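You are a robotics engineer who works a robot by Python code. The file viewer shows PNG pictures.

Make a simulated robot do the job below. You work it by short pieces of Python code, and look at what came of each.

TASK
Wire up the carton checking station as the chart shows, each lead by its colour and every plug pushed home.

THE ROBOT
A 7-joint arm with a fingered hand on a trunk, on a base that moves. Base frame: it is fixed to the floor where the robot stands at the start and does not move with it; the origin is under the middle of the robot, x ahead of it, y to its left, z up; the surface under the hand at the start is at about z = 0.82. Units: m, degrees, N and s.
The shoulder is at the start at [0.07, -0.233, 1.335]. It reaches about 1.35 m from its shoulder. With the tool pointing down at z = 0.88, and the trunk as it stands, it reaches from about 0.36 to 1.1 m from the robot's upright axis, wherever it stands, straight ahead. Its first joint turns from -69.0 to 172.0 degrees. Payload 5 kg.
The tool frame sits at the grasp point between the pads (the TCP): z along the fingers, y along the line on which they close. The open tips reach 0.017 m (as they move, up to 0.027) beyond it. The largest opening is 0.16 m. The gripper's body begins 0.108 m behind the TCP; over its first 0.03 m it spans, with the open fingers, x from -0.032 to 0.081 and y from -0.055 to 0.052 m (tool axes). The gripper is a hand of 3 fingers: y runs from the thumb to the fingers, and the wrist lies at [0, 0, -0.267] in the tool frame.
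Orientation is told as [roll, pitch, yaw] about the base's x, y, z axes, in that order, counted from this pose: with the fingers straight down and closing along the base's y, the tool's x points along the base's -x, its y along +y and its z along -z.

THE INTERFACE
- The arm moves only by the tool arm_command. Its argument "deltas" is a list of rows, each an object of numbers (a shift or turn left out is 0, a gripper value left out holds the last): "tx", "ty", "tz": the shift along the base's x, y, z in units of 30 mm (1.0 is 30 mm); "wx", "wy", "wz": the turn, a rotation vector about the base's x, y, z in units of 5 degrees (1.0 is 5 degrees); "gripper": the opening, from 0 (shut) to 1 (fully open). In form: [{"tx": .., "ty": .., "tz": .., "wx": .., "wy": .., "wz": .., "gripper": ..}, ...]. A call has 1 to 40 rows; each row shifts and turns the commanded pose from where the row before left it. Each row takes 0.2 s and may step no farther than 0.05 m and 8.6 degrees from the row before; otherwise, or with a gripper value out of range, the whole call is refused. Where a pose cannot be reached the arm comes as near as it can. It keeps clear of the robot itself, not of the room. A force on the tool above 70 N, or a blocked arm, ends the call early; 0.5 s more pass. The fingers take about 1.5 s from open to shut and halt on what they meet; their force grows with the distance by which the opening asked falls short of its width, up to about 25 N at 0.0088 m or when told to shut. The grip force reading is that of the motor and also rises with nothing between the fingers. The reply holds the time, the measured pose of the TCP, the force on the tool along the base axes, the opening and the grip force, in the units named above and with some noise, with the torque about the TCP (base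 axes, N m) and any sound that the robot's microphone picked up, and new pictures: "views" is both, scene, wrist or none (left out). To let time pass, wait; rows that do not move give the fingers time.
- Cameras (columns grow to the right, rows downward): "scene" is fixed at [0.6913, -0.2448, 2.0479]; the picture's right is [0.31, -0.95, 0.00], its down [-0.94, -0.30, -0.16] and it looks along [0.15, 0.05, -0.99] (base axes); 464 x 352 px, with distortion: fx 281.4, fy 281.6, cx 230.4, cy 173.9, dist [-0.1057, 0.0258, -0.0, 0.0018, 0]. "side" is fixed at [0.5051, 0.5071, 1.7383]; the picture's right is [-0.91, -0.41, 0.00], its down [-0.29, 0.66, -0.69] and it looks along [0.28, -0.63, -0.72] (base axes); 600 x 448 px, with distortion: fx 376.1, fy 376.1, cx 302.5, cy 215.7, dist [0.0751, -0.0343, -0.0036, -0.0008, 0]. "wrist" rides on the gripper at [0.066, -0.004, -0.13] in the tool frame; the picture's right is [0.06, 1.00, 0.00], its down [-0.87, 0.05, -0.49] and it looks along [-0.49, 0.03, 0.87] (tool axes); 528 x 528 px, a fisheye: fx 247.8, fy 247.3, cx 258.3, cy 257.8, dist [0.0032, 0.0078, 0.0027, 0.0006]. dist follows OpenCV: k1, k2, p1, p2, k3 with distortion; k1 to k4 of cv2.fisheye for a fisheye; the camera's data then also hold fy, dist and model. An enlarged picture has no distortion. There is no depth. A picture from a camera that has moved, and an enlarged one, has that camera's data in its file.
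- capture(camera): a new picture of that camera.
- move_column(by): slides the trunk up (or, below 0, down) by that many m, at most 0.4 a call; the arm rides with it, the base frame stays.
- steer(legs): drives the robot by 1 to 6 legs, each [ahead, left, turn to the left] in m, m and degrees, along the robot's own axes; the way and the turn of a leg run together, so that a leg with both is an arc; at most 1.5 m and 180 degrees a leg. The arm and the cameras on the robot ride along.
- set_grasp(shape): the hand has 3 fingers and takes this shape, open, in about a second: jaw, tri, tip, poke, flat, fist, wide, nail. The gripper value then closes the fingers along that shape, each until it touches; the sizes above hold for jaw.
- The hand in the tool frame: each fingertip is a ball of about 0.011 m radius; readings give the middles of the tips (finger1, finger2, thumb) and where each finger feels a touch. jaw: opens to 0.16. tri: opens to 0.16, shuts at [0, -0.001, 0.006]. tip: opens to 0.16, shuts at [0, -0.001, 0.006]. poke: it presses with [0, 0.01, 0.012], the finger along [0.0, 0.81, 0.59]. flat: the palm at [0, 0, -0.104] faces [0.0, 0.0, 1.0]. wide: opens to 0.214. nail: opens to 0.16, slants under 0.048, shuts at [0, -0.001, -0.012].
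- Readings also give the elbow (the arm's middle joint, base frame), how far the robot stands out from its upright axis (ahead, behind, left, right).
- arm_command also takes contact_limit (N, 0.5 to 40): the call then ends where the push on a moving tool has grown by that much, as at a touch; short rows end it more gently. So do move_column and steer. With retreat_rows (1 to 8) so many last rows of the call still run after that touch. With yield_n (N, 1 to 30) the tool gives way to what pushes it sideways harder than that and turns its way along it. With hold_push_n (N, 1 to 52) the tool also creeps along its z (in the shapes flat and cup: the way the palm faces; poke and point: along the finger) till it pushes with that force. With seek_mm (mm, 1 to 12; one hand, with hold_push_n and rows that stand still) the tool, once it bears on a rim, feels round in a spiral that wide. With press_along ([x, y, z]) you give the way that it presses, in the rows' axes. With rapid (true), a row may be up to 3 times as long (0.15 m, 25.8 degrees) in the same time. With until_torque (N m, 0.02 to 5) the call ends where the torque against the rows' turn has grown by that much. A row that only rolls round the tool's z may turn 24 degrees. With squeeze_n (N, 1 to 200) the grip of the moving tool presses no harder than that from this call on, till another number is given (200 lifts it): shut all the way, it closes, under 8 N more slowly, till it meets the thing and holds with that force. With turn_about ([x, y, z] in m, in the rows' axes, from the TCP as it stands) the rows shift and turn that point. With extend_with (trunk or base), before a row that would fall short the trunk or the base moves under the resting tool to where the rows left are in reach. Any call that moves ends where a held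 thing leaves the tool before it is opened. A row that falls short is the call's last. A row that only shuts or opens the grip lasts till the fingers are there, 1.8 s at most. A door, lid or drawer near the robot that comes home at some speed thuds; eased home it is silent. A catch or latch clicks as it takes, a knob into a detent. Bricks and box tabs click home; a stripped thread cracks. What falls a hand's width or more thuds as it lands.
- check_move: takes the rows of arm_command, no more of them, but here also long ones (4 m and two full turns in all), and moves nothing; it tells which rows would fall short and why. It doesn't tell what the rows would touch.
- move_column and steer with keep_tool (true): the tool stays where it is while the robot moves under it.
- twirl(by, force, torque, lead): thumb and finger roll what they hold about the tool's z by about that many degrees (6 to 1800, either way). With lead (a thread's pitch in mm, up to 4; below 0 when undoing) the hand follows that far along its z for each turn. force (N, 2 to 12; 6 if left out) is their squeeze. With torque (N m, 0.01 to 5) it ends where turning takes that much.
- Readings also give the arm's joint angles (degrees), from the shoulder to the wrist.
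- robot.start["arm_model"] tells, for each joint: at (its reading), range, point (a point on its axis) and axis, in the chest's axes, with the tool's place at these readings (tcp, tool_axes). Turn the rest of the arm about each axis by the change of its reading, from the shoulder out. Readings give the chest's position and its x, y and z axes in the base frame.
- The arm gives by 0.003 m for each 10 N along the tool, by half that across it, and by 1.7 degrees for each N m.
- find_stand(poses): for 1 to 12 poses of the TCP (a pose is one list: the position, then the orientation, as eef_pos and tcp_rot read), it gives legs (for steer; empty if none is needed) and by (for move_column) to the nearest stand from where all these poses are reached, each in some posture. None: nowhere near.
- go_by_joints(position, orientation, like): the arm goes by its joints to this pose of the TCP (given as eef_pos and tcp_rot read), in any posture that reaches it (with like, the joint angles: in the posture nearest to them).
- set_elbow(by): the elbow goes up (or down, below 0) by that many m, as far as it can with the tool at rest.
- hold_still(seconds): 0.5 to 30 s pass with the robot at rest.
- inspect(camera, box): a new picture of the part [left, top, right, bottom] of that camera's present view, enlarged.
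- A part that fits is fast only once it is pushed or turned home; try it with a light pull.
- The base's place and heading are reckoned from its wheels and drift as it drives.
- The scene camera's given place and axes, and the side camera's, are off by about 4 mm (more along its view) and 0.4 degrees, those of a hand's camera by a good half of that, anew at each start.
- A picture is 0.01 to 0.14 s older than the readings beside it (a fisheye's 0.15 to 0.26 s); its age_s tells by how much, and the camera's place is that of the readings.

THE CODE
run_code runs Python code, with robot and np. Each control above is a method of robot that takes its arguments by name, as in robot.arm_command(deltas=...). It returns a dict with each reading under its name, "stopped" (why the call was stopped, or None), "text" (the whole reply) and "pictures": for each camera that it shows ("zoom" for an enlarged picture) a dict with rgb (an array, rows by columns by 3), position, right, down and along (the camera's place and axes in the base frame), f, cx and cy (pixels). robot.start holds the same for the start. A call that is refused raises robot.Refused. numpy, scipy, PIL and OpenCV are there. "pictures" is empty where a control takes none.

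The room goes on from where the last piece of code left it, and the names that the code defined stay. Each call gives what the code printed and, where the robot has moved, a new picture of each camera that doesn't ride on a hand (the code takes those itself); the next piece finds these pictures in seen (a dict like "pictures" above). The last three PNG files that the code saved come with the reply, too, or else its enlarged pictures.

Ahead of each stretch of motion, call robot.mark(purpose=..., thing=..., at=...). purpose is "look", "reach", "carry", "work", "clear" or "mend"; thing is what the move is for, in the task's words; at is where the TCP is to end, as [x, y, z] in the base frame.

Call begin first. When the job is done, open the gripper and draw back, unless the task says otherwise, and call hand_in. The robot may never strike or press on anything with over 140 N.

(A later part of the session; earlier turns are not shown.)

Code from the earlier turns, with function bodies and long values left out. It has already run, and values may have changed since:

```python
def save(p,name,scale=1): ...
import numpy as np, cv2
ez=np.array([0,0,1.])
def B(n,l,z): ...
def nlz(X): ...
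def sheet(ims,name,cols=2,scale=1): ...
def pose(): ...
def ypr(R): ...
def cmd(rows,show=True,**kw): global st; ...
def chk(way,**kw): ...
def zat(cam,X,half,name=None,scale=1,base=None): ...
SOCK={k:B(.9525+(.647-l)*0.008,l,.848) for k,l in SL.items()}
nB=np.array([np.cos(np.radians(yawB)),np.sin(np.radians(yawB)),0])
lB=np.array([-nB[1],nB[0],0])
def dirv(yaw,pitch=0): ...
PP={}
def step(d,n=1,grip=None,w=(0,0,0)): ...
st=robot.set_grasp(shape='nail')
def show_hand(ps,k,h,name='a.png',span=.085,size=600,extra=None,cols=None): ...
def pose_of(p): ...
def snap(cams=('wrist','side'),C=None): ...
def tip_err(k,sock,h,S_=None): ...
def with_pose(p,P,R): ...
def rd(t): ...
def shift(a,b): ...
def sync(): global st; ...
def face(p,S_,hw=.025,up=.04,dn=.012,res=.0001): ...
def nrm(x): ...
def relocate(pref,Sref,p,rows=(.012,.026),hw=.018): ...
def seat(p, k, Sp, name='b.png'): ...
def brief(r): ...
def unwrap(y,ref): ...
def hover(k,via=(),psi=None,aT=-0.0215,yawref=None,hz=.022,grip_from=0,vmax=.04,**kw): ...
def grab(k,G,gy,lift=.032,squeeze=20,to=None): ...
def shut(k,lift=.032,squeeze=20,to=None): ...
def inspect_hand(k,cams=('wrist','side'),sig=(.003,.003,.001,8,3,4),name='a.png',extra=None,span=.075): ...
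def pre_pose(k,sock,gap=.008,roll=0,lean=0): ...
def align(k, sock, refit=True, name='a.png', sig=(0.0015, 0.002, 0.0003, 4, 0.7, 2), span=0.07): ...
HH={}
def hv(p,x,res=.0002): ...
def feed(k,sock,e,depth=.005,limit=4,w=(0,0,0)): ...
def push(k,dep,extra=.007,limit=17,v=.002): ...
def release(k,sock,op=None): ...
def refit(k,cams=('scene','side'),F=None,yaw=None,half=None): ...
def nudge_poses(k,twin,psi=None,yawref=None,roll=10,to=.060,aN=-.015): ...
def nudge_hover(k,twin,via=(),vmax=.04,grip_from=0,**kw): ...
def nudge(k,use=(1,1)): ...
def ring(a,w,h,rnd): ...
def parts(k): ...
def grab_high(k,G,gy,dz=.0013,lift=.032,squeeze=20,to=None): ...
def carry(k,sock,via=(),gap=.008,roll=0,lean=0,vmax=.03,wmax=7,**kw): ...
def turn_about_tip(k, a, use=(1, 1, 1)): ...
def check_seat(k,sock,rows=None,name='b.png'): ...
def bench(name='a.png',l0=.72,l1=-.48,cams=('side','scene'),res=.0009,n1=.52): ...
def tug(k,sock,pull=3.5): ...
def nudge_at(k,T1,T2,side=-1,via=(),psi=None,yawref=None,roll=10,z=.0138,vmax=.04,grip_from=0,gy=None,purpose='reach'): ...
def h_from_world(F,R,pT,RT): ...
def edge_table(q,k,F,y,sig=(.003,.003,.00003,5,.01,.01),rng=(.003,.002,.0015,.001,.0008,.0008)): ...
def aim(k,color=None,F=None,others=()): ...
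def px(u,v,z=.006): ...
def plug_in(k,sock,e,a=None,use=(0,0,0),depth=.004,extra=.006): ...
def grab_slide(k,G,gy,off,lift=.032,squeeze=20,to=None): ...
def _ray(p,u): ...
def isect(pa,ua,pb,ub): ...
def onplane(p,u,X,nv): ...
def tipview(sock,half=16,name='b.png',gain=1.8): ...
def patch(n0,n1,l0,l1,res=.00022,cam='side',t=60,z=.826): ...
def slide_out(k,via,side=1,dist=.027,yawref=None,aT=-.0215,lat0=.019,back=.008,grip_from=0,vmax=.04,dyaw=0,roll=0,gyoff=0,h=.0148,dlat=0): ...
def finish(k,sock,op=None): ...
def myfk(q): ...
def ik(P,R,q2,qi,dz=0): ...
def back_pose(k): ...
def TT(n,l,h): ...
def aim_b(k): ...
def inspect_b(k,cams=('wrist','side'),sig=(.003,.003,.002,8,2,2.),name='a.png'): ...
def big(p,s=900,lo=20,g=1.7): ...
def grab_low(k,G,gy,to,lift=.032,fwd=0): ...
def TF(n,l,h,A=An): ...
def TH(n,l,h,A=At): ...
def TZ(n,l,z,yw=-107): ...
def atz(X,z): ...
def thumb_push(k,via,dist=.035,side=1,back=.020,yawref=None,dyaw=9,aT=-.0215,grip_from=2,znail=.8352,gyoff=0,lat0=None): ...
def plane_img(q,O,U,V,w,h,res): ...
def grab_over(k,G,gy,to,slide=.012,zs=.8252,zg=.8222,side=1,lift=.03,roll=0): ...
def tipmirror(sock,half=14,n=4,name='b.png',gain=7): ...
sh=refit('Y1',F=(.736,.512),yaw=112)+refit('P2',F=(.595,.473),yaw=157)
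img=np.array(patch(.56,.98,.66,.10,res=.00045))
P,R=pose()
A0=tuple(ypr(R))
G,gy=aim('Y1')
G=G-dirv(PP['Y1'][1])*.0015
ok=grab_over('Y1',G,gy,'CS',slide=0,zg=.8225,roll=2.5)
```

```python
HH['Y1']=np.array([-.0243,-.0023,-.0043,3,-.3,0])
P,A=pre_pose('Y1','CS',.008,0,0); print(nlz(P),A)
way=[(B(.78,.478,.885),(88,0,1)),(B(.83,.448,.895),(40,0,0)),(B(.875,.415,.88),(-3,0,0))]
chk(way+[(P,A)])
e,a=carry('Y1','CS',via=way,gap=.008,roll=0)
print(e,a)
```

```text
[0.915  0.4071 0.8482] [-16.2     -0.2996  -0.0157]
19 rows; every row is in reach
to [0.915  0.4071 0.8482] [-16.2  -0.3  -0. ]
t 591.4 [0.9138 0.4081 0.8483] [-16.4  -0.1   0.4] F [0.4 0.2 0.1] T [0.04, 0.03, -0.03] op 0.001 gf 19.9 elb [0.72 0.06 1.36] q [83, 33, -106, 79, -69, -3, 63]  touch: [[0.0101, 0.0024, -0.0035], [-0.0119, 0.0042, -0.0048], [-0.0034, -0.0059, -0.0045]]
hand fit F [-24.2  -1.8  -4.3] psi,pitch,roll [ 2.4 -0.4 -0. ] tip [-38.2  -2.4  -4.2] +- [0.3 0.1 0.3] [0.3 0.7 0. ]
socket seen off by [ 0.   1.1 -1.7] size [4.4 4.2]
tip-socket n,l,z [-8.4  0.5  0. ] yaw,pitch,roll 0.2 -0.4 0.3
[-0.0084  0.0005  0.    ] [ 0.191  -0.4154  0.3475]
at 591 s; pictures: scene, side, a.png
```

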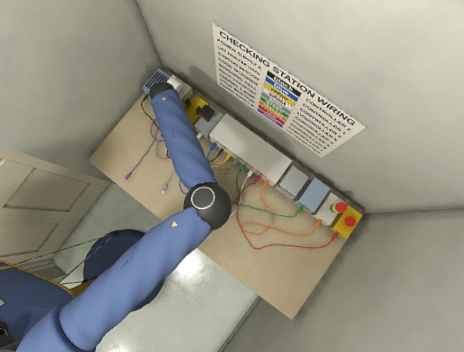

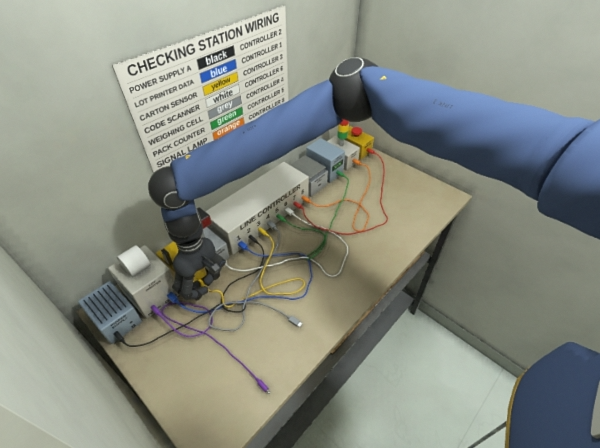

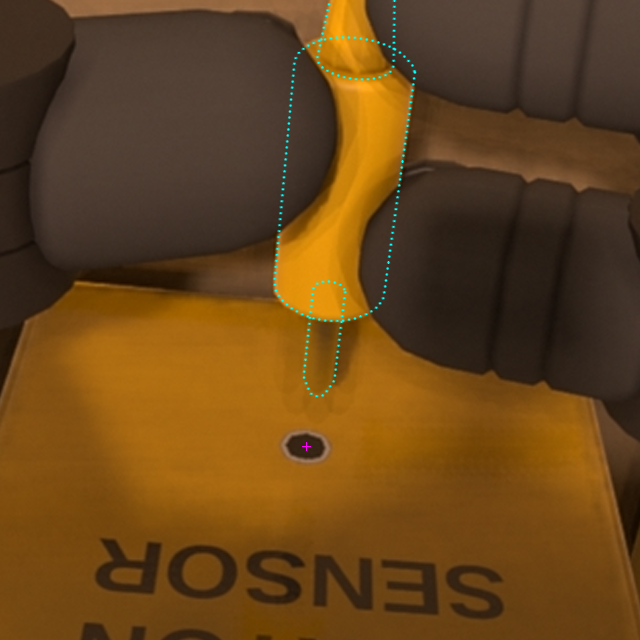

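```python
robot.mark(purpose='work',thing='yellow plug into CARTON SENSOR',at=(pose()[0]+nB*.023).tolist())
cmd(step(nB*.0048-lB*.0004,3)+[{},{}],contact_limit=4)
e,a=align('Y1','CS'); tipmirror('CS',n=3,gain=6)
```

```text
t 592.6 [0.9186 0.4083 0.8472] [-16.4  -0.2   0.4] F [0.3 0.3 0. ] T [-0.04, 0.03, 0.01] op 0.001 gf 20.0 elb [0.72 0.06 1.37] q [83, 33, -106, 78, -69, -2, 62]  touch: [[0.01, 0.0027, -0.0035], [-0.0119, 0.0043, -0.0049], [-0.0044, -0.0055, -0.0037]]
hand fit F [-24.3  -1.9  -4.3] psi,pitch,roll [ 2.6 -0.2 -0. ] tip [-38.3  -2.5  -4.3] +- [0.3 0.1 0.3] [0.3 0.7 0. ]
socket seen off by [ 0.   1.4 -0.5] size [4.4 4.2]
tip-socket n,l,z [-3.6 -0.4 -0.3] yaw,pitch,roll 0.0 0.0 0.3
at 593 s; pictures: scene, side, a.png, b.png
```

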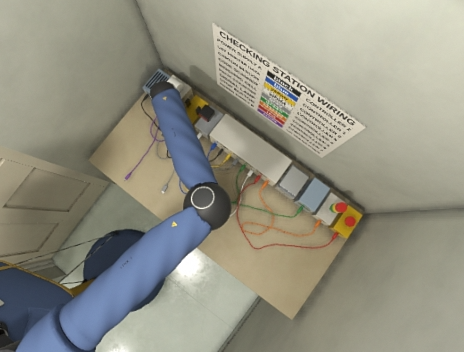

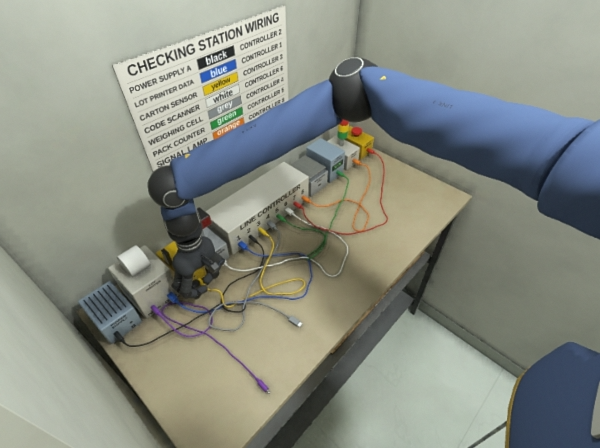

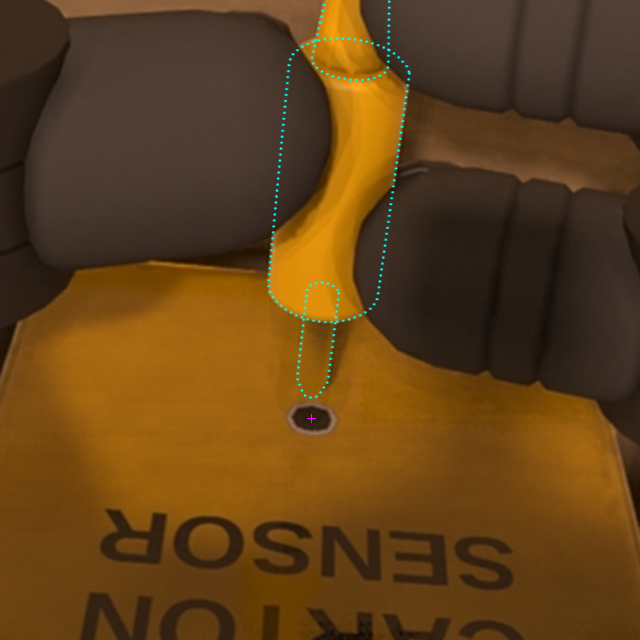

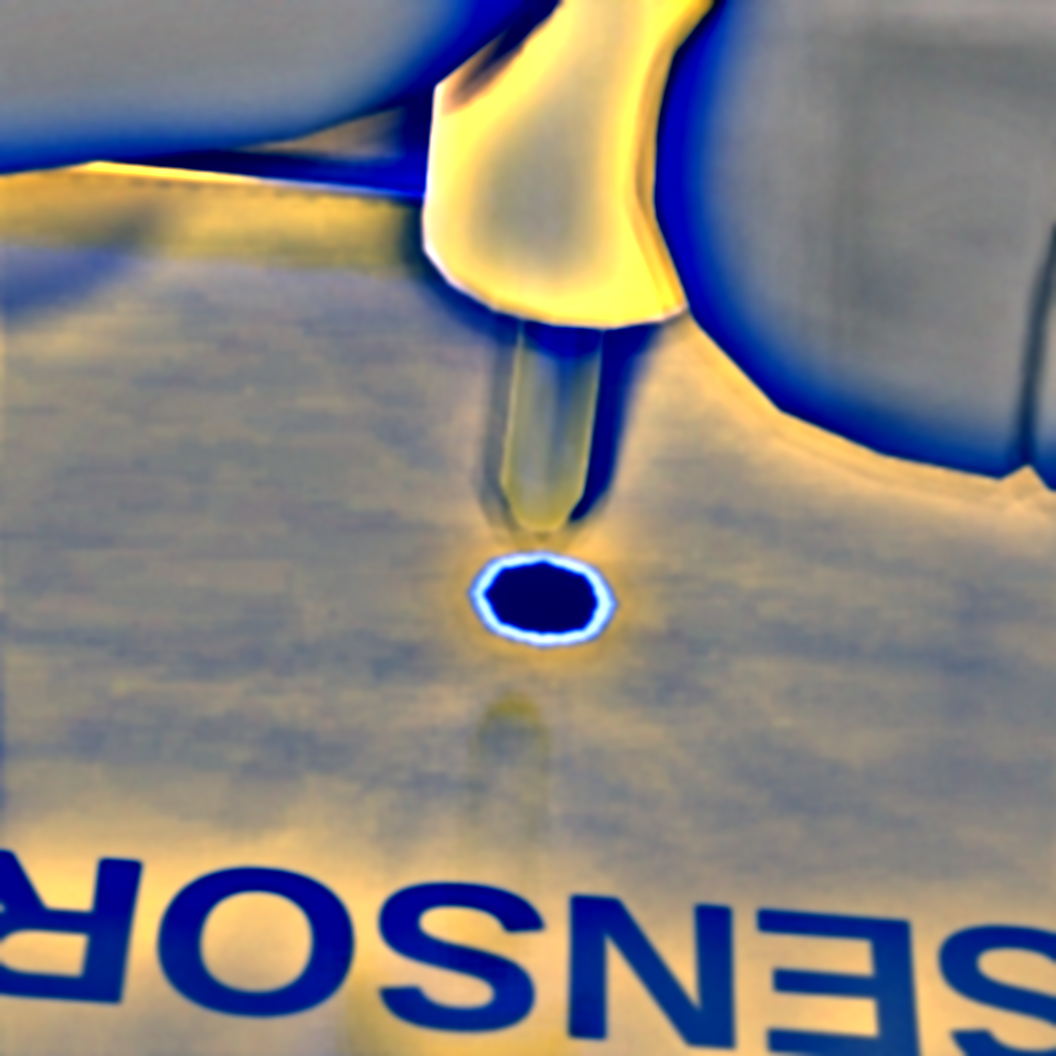

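```python
e=np.array([-.0049,-.0006,.0006])
dep=feed('Y1','CS',e,depth=.005,limit=4); tipview('CS',half=22,gain=1.7); print(st['fingertips'])
```

```text
t 594.5 [0.9271 0.4076 0.8459] [-16.4  -0.1   0.4] F [-1.8  0.2  0.6] T [-0.02, -0.02, 0.02] op 0.0009 gf 20.1 elb [0.72 0.07 1.37] q [83, 32, -107, 77, -68, -1, 62]  touch: [[0.0099, 0.0026, -0.0036], [-0.0122, 0.0041, -0.0049], [-0.0038, -0.0055, -0.0038]]
depth mm 3.3
n [-2.44 19.88] l [25.48  2.05] z [-0.4  16.62] [[0.0151, 0.0101, -0.0127], [-0.0147, 0.0115, -0.0115], [0.0005, -0.0142, -0.0128]]
at 594 s; pictures: scene, side, b.png
```

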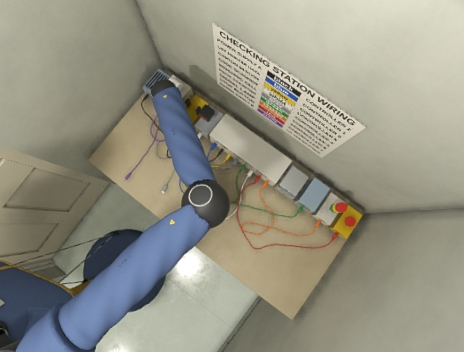

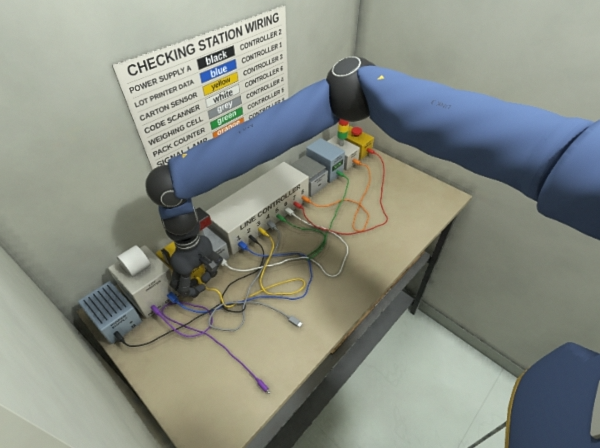

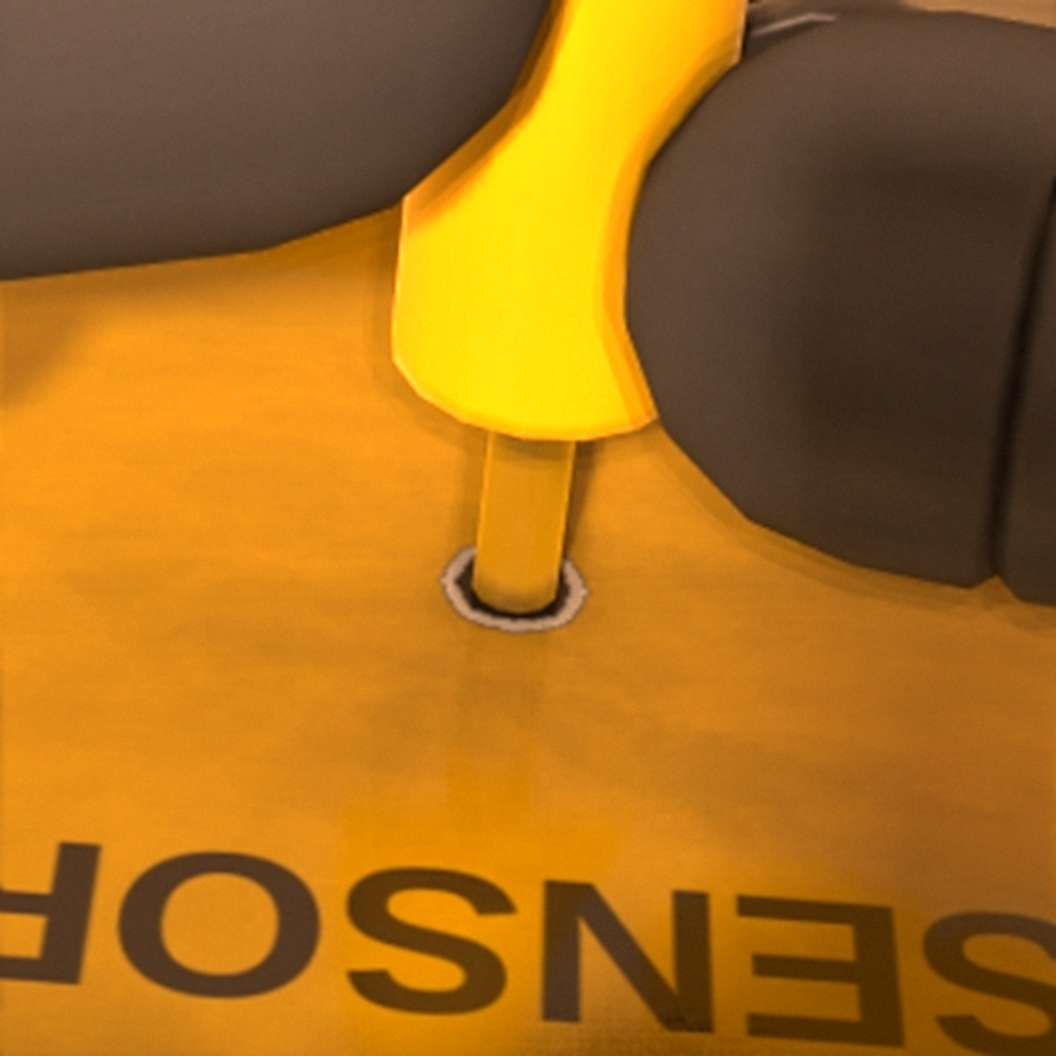

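```python
cmd([dict(gripper=0.0)],squeeze_n=25,show=False); P0=pose()[0]
cmd(step(nB*.002+ez*.0009,2)+step(nB*.015,10)+[{},{}],contact_limit=22); sync(); print('snap' in st['text'],(pose()[0]-P0)@nB+dep); print(st['fingertips'])
p=zat('wrist',SOCK['CS']-nB*.004,25); save(big(p,800,0,1.6),'a.png'); g=check_seat('Y1','CS')
```

```text
t 598.3 [0.9385 0.4076 0.8477] [-15.8  -0.5   0.3] F [-24.   -1.2   2. ] T [0.0, -0.16, 0.08] op 0.0002 gf 24.9 elb [0.72 0.07 1.37] q [83, 32, -107, 75, -68, -1, 60] stopped in row 14: the force on the tool changed by as much  touch: [[0.0105, 0.0026, -0.003], [-0.0144, 0.0052, -0.005], [-0.0048, -0.0062, -0.0033]] heard: snap
True 0.014539149825796814
[[0.0151, 0.0101, -0.0127], [-0.0147, 0.0111, -0.0107], [-0.0004, -0.0136, -0.0115]]
match 0.9 gap mm 0.1
at 598 s; pictures: scene, side, a.png, b.png
```

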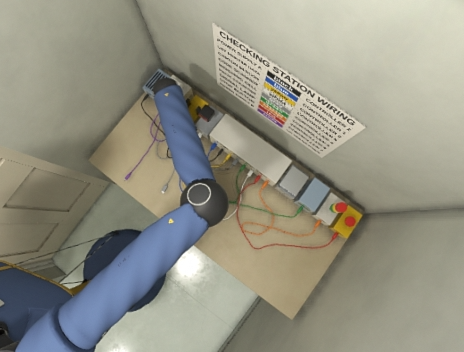

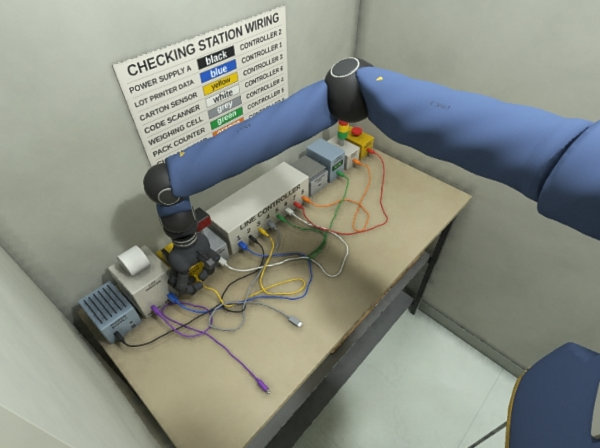

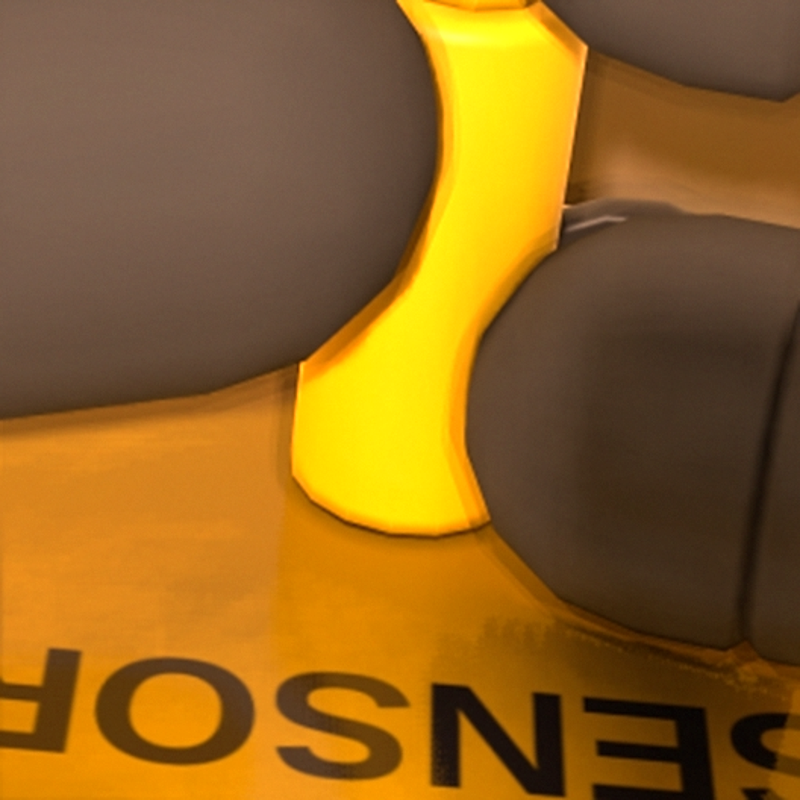

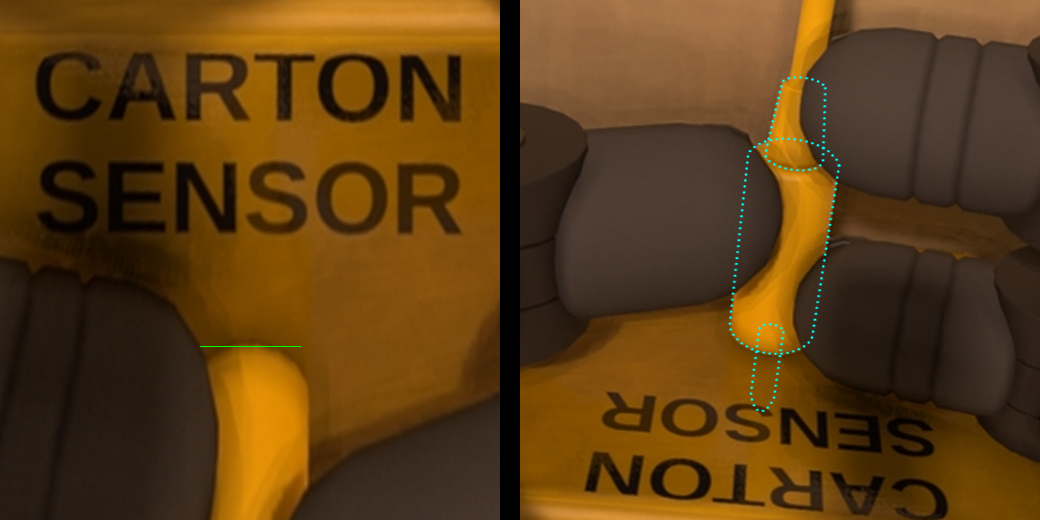

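```python
ok=finish('Y1','CS',op=.018); print(ok)
sh=refit('P2',F=(.595,.473),yaw=156); sheet(sh,'b.png',cols=2)
img=np.array(patch(.56,.98,.66,.05,res=.0005)); save(img,'a.png')
```

```text
t 599.1 [0.9361 0.4072 0.8476] [-16.   -0.4   0.5] F [ 8.4 -0.3 -1.2] T [0.02, 0.09, -0.02] op 0.0002 gf 24.8 elb [0.72 0.07 1.37] q [83, 32, -107, 76, -68, -1, 60]  touch: [[0.0114, 0.0027, -0.0022], [-0.0121, 0.0051, -0.0049], [-0.0025, -0.0062, -0.0031]]
match 0.91 gap mm 0.9
t 601.2 [0.9361 0.4067 0.8476] [-15.8  -0.2   0.3] F [ 0.6  0.2 -0.4] T [0.0, -0.02, 0.0] op 0.0187 gf 0.0 elb [0.72 0.07 1.37] q [83, 32, -107, 76, -68, -1, 60] 
True
P2 scene [0.5968 0.471  0.8265] 159.1
P2 side [0.5959 0.4717 0.8265] 159.1
at 601 s; pictures: scene, side, c.png, b.png, a.png
```

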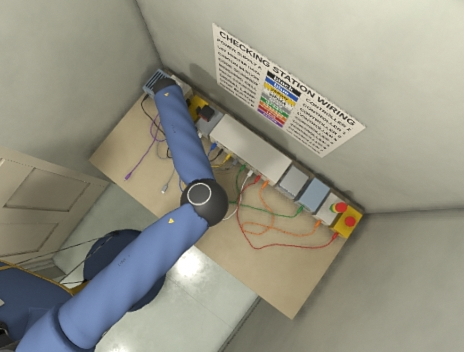

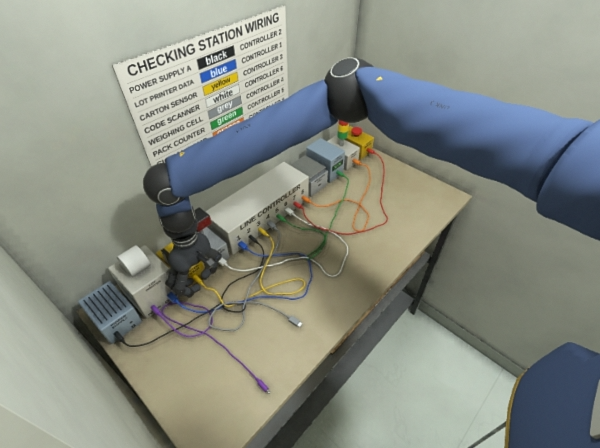

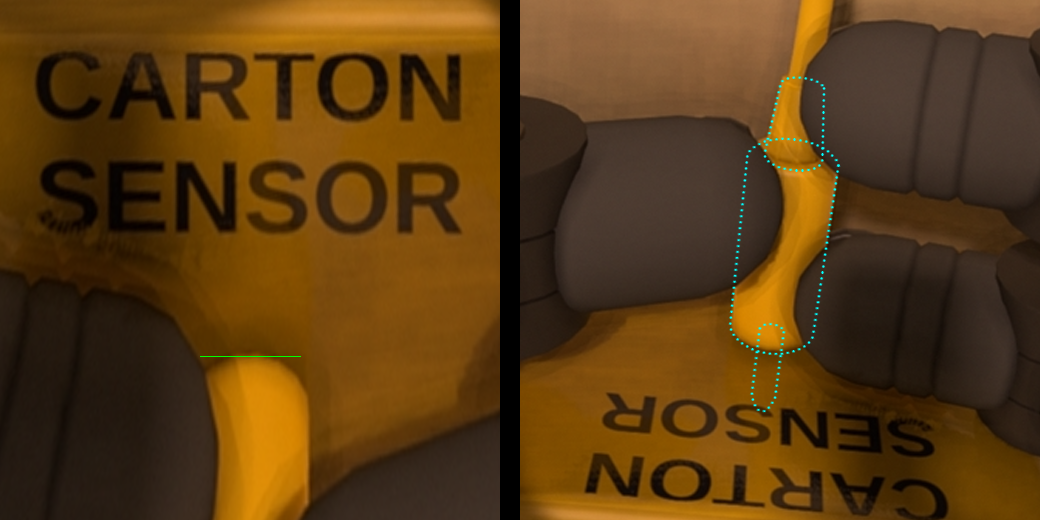

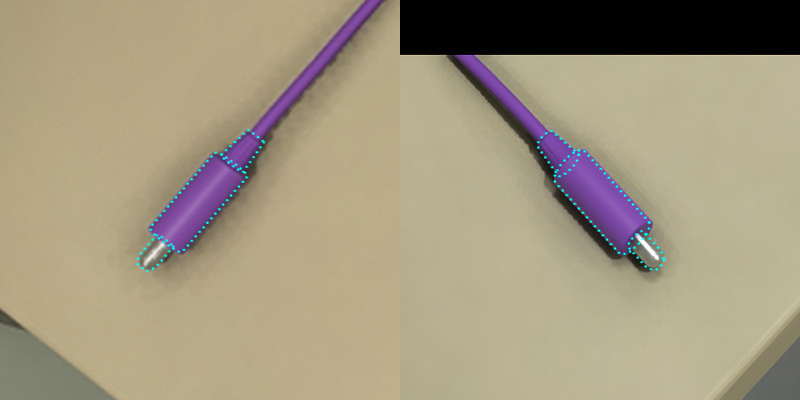

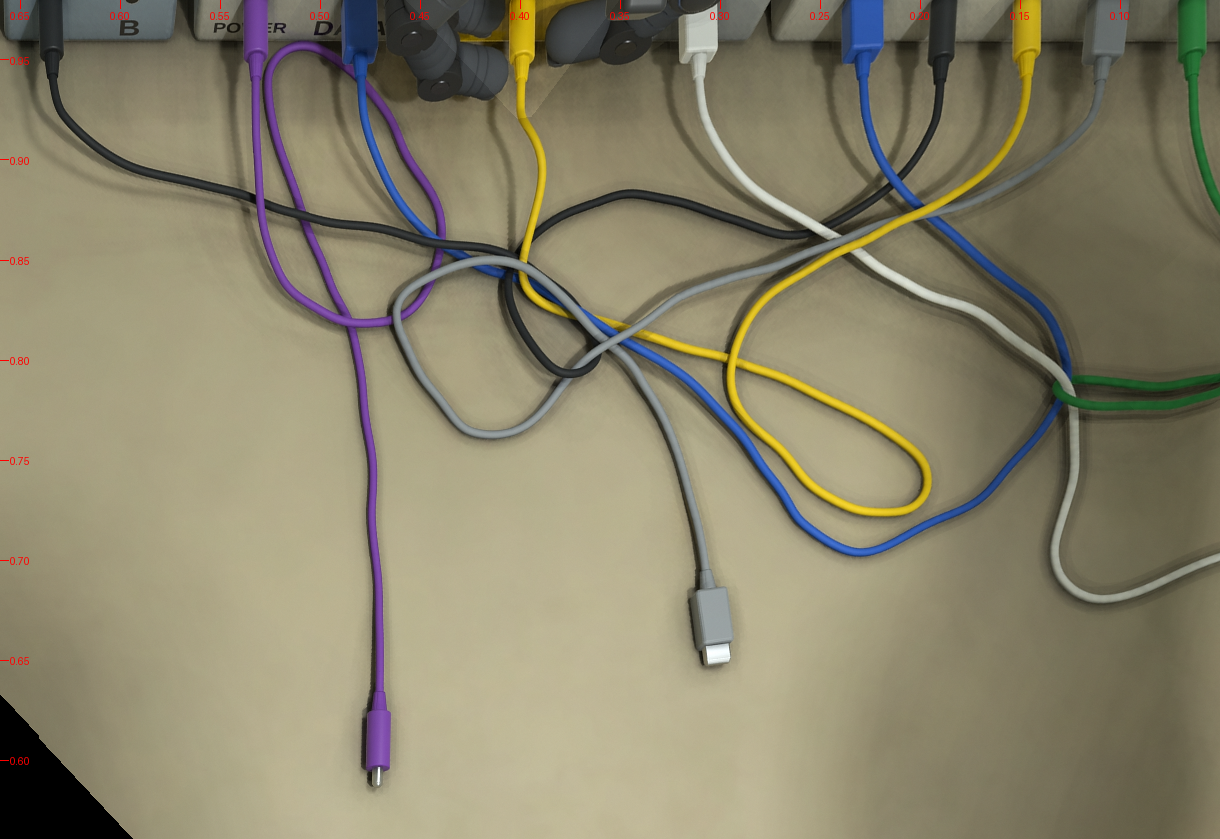

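```python
g=check_seat('Y1','CS'); p=zat('wrist',SOCK['CS']-nB*.004,25); save(big(p,800,0,1.6),'a.png')
```

```text
match 0.92 gap mm 1.1
at 601 s; pictures: b.png, a.png
```

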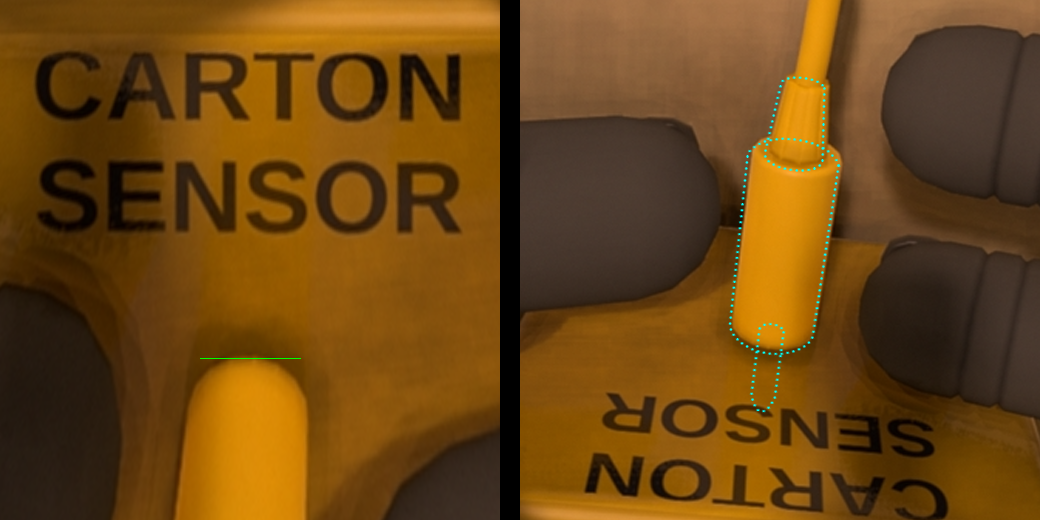

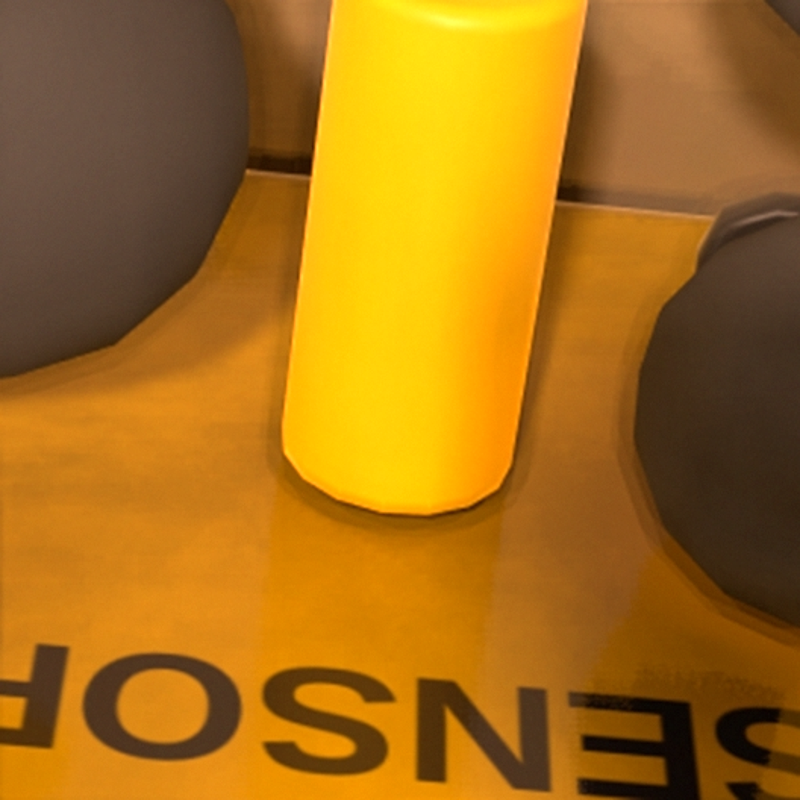

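```python
robot.mark(purpose='mend',thing='yellow plug into CARTON SENSOR',at=(pose()[0]).tolist())
cmd(step(-nB*.002,1)+[dict(gripper=0.0)],squeeze_n=25); sync()
cmd(step(nB*.006,5)+[{},{}],contact_limit=18); sync(); print('snap' in st['text']); g=check_seat('Y1','CS')
p=zat('wrist',SOCK['CS']-nB*.004,25); save(big(p,700,0,1.6),'a.png')
```

```text
t 602.5 [0.9305 0.4078 0.8482] [-15.9  -0.2   0.3] F [-0.7  0.7  0. ] T [0.04, 0.0, -0.03] op 0.0027 gf 3.9 elb [0.72 0.06 1.37] q [83, 32, -107, 76, -68, -1, 61]  touch: [-, -, [-0.0024, -0.0073, -0.0075]]
t 604.3 [0.9336 0.4067 0.8476] [-15.9  -0.1   0.3] F [-12.   -0.7   1. ] T [-0.02, -0.05, -0.04] op 0.0001 gf 17.1 elb [0.72 0.07 1.37] q [83, 32, -107, 76, -68, -1, 60]  touch: [[0.009, 0.0013, -0.0021], [-0.0106, 0.0037, -0.0049], [-0.0035, -0.0061, -0.0047]]
False
match 0.92 gap mm 0.2
at 604 s; pictures: scene, side, b.png, a.png
```

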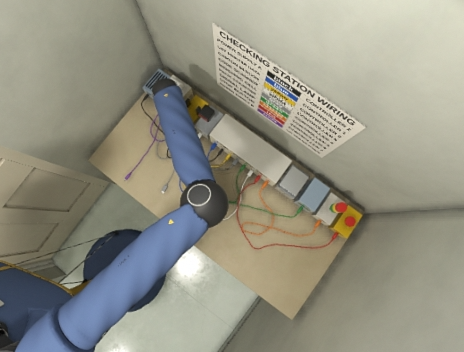

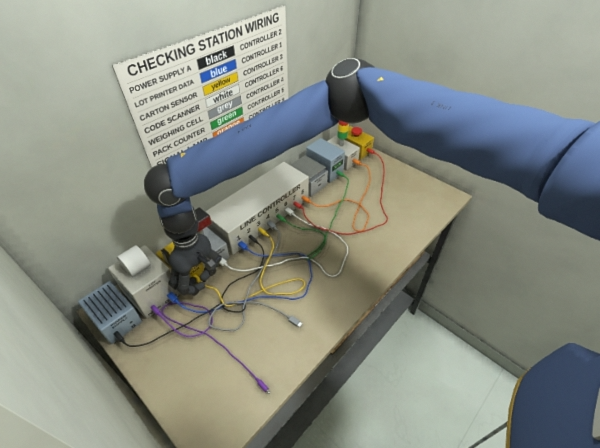

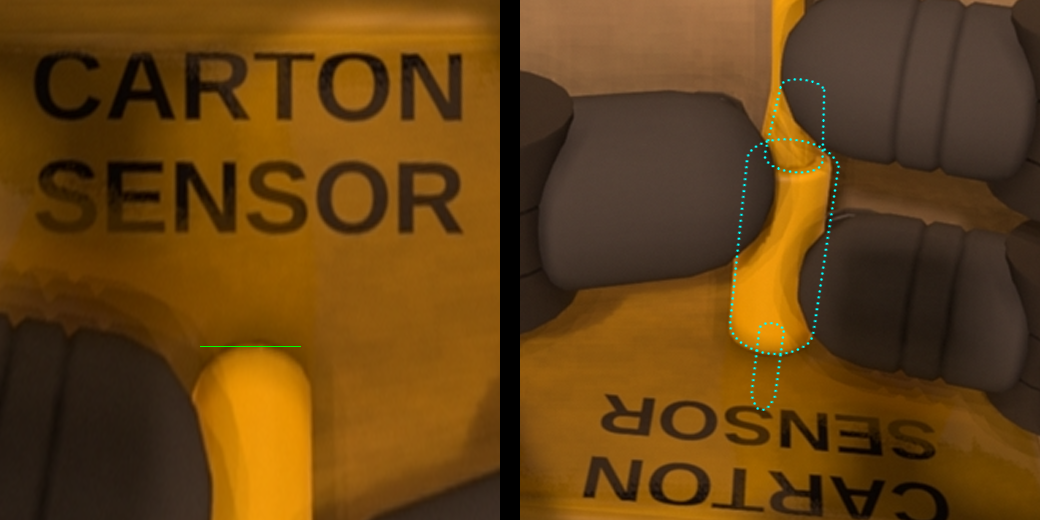

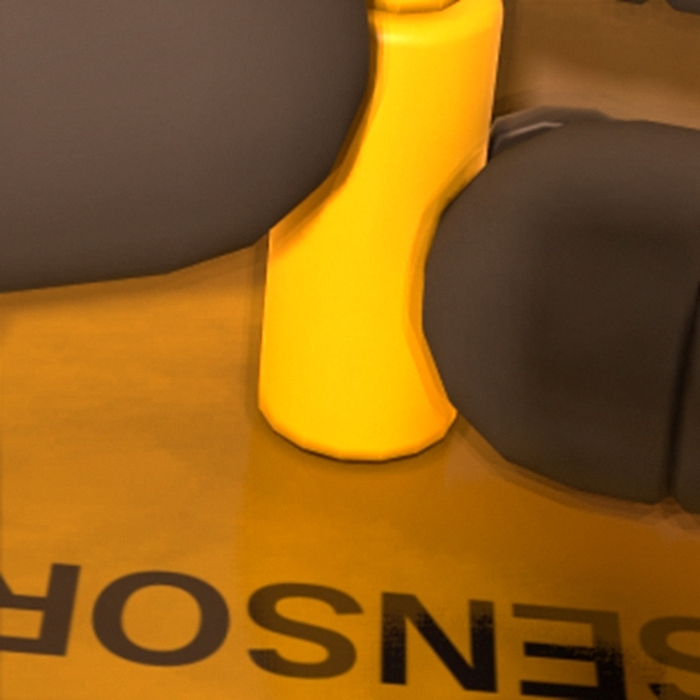

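```python
cmd(step(-nB*.0025,2)+[{}]); release('Y1','CS',op=.018); g=check_seat('Y1','CS',name='c.png')
if g<.0006:
    sync(); P,R=pose(); A0=tuple(ypr(R))
    hover('P2',via=[(P+ez*.04-nB*.016,A0),(B(.82,.43,.92),(50,0,0)),(B(.69,.465,.91),(130,0,0))],psi=4,aT=-.0232,yawref=180,grip_from=1)
    G,gy=aim('P2')
```

```text
t 605.2 [0.9334 0.4065 0.8474] [-16.1  -0.3   0.3] F [-5.7  0.1  2.9] T [-0.02, -0.08, -0.07] op 0.0 gf 24.7 elb [0.72 0.07 1.37] q [83, 32, -107, 76, -68, -1, 60]  touch: [[0.0085, 0.0, -0.0032], [-0.0109, 0.0038, -0.0041], [-0.0028, -0.0061, -0.0044]]
t 607.1 [0.9318 0.4062 0.8473] [-16.   -0.4   0.4] F [-0.3  0.6 -0.1] T [0.01, -0.02, 0.01] op 0.018 gf 0.2 elb [0.72 0.07 1.37] q [83, 32, -107, 76, -68, -1, 60] 
match 0.94 gap mm -0.1
t 612.5 [0.6224 0.4728 0.844 ] [163.5  -0.2   0.1] F [-0.7 -0.4  0.4] T [-0.03, 0.0, 0.02] op 0.0188 gf 0.0 elb [0.73 0.14 1.44] q [92, 25, -125, 114, -58, -11, -78] 
plug [0.5969 0.4731 0.8265] 159.4 moved [-0.4 -1.7] hand err a,b,z [-1.5  0.5 22.1] yaw err -0.1
at 613 s; pictures: scene, side, c.png, a.png
```

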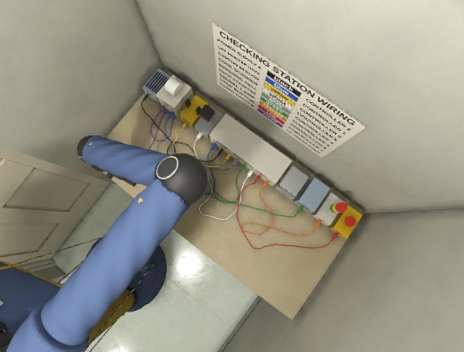

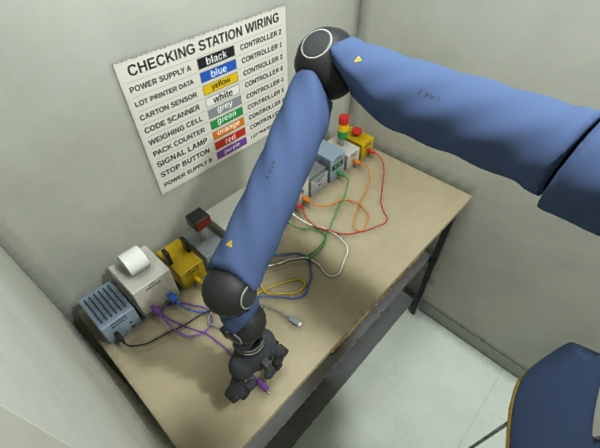

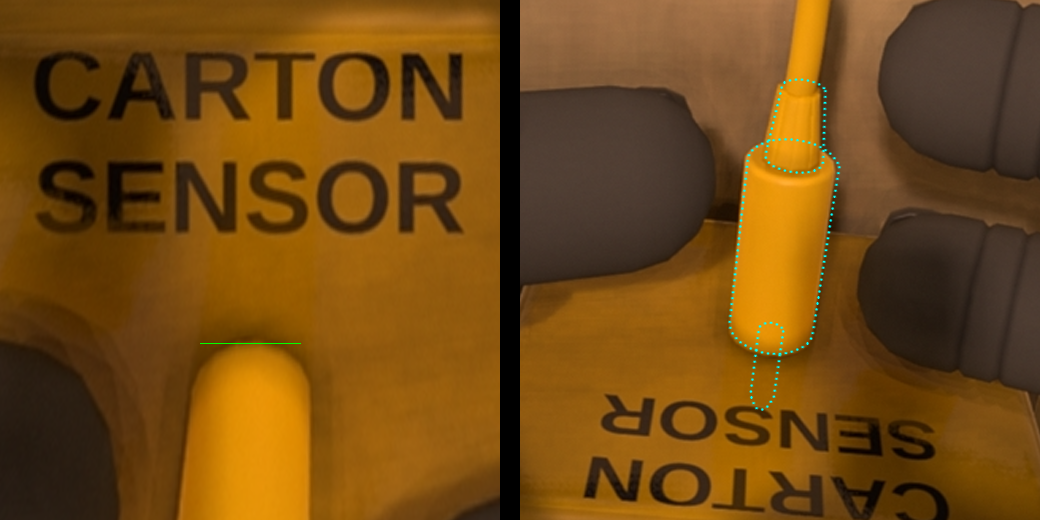

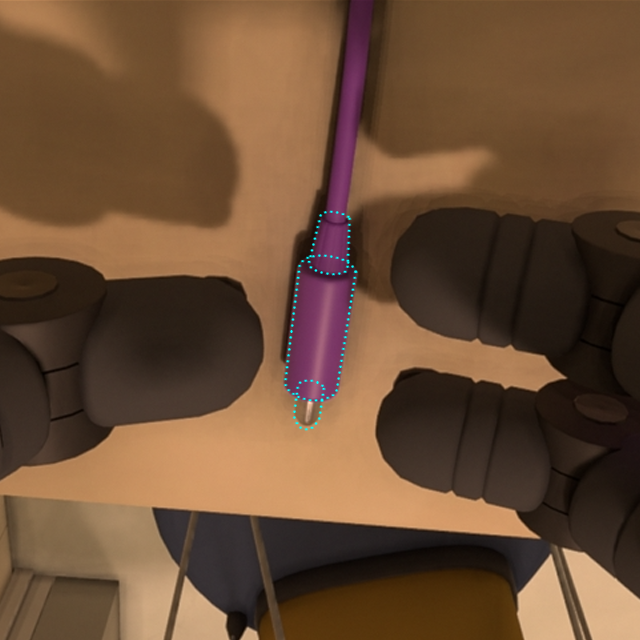

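```python
ok=grab_over('P2',G,gy,'B',slide=0,zg=.8215)
if ok:
    HH['P2']=np.array([-.0245,-.0016,-.0047,1.5,-1.5,0]); inspect_hand('P2',cams=('wrist',),sig=(.003,.003,.0005,8,.8,4))
```

```text
t 614.1 [0.6208 0.473  0.8204] [163.2   0.2  -0.3] F [-0.5  1.   0.1] T [0.0, 0.03, 0.01] op 0.0188 gf 0.0 elb [0.73 0.14 1.42] q [90, 25, -126, 113, -56, -13, -79] 
z 0.8207512600625734 err [-0.1 -0.2 -0.7]
t 615.5 [0.6209 0.473  0.8205] [163.2   0.2  -0.3] F [-0.  -0.1  0.1] T [0.03, 0.02, -0.01] op 0.0032 gf 5.0 elb [0.73 0.14 1.42] q [90, 25, -126, 113, -56, -13, -79]  touch: [[0.012, 0.0027, -0.0066], [-0.0144, 0.0032, -0.0071], [-0.0028, -0.0059, -0.0063]]
t 616.3 [0.6187 0.4715 0.8354] [163.2   0.2  -0.3] F [0.2 0.5 0.3] T [0.01, 0.01, 0.01] op 0.0027 gf 4.7 elb [0.73 0.13 1.43] q [92, 25, -125, 114, -57, -13, -78]  touch: [[0.0121, 0.0023, -0.0053], [-0.0134, 0.0032, -0.0073], [-0.0032, -0.0056, -0.0058]]
t 617.4 [0.6198 0.4715 0.8515] [163.2   0.2  -0.3] F [-0.1 -0.1  0.1] T [0.03, -0.01, 0.0] op 0.0007 gf 19.7 elb [0.73 0.13 1.44] q [93, 26, -125, 115, -58, -12, -78]  touch: [[0.0101, 0.0029, -0.0036], [-0.0122, 0.0029, -0.0047], [-0.0038, -0.0064, -0.0056]]
[[0.0149, 0.0101, -0.0115], [-0.015, 0.0126, -0.0107], [-0.0004, -0.0143, -0.0129]]
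hand fit F [-26.1  -2.5  -5. ] psi,pitch,roll [ 3.5 -1.4  0. ] tip [-35.6  -3.1  -4.8] +- [0.4 0.1 0.5] [0.3 0.8 0. ]
at 617 s; pictures: scene, side, a.png
```

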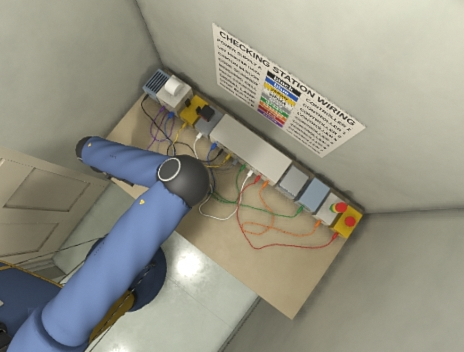

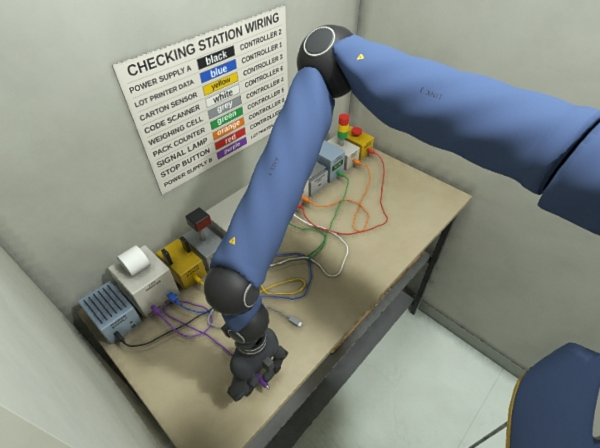

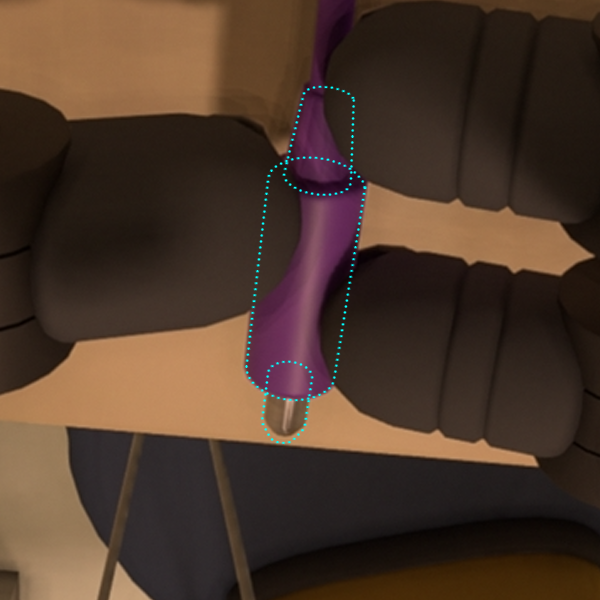

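```python
P,A=pre_pose('P2','B',.008,9,0); print(nlz(P),A)
way=[(B(.645,.495,.895),(135,0,0)),(B(.71,.55,.915),(85,0,2)),(B(.79,.585,.91),(30,0,6)),(B(.86,.596,.885),(-8,0,9))]
chk(way+[(P,A)])
e,a=carry('P2','B',via=way,gap=.008,roll=9)
print(e,a)
```

```text
[0.9179 0.5975 0.8472] [-15.93    -1.913    8.9029]
25 rows; every row is in reach
to [0.9179 0.5975 0.8472] [-15.9  -1.9   8.9]
t 623.5 [0.9191 0.5985 0.8477] [-15.8  -2.    9.2] F [ 0.2  0.  -0.1] T [0.0, 0.0, -0.03] op 0.0006 gf 20.4 elb [0.72 0.18 1.33] q [80, 21, -100, 69, -64, -2, 63]  touch: [[0.0098, 0.0018, -0.0031], [-0.0116, 0.0045, -0.0048], [-0.0041, -0.0058, -0.0051]]
hand fit F [-25.8  -2.2  -5. ] psi,pitch,roll [ 3.1 -1.7  0. ] tip [-35.3  -2.8  -4.8] +- [0.3 0.1 0.3] [0.3 0.7 0. ]
socket seen off by [0.  0.9 0.2] size [6.1 6. ]
tip-socket n,l,z [-7.1  0.4  0.5] yaw,pitch,roll 0.7 -0.1 9.4
[-0.0071  0.0004  0.0005] [ 0.6988 -0.1173  9.3504]
at 624 s; pictures: scene, side, a.png
```

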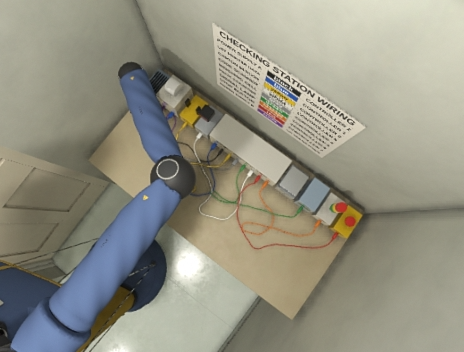

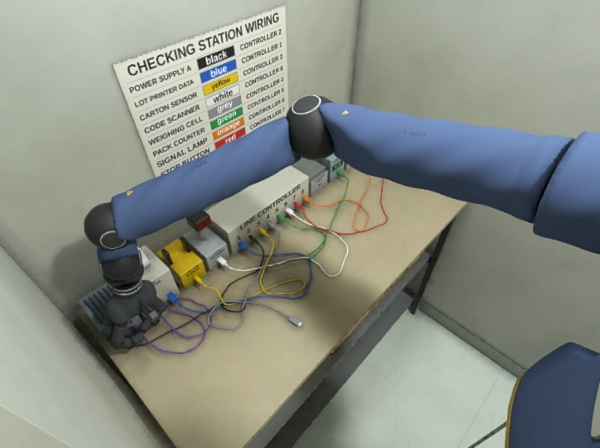

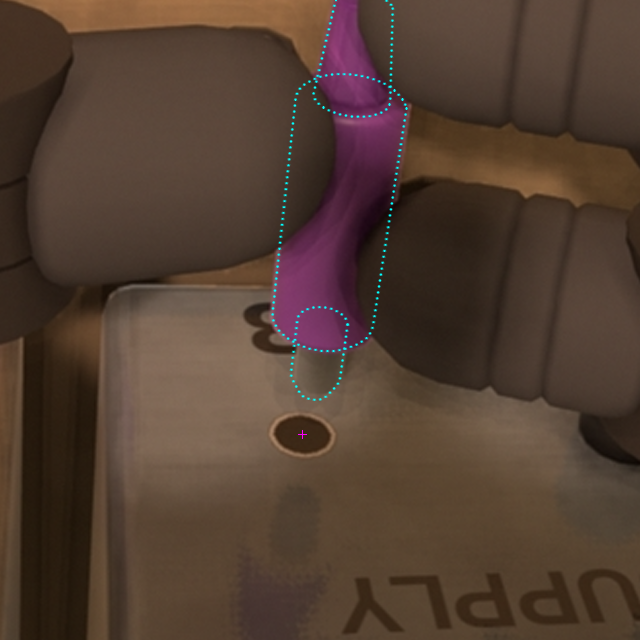

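```python
robot.mark(purpose='work',thing='purple plug into POWER SUPPLY B',at=(pose()[0]+nB*.017).tolist())
cmd(step(nB*.004-lB*.0005-ez*.0009,3)+[{},{}],contact_limit=4); sync()
tipmirror('B',n=3,gain=4,half=16); tipview('B',half=16,name='a.png')
```

```text
t 624.7 [0.9222 0.5978 0.8454] [-15.7  -2.    9.2] F [ 0.1 -0.5  0. ] T [0.04, 0.02, -0.02] op 0.0006 gf 20.3 elb [0.72 0.18 1.33] q [79, 21, -100, 68, -64, -2, 62]  touch: [[0.0099, 0.002, -0.0029], [-0.0113, 0.0039, -0.0042], [-0.0041, -0.0064, -0.0054]]
n [-2.68 18.52] l [24.44 -0.34] z [ 3.13 17.21]
at 625 s; pictures: scene, side, b.png, a.png
```

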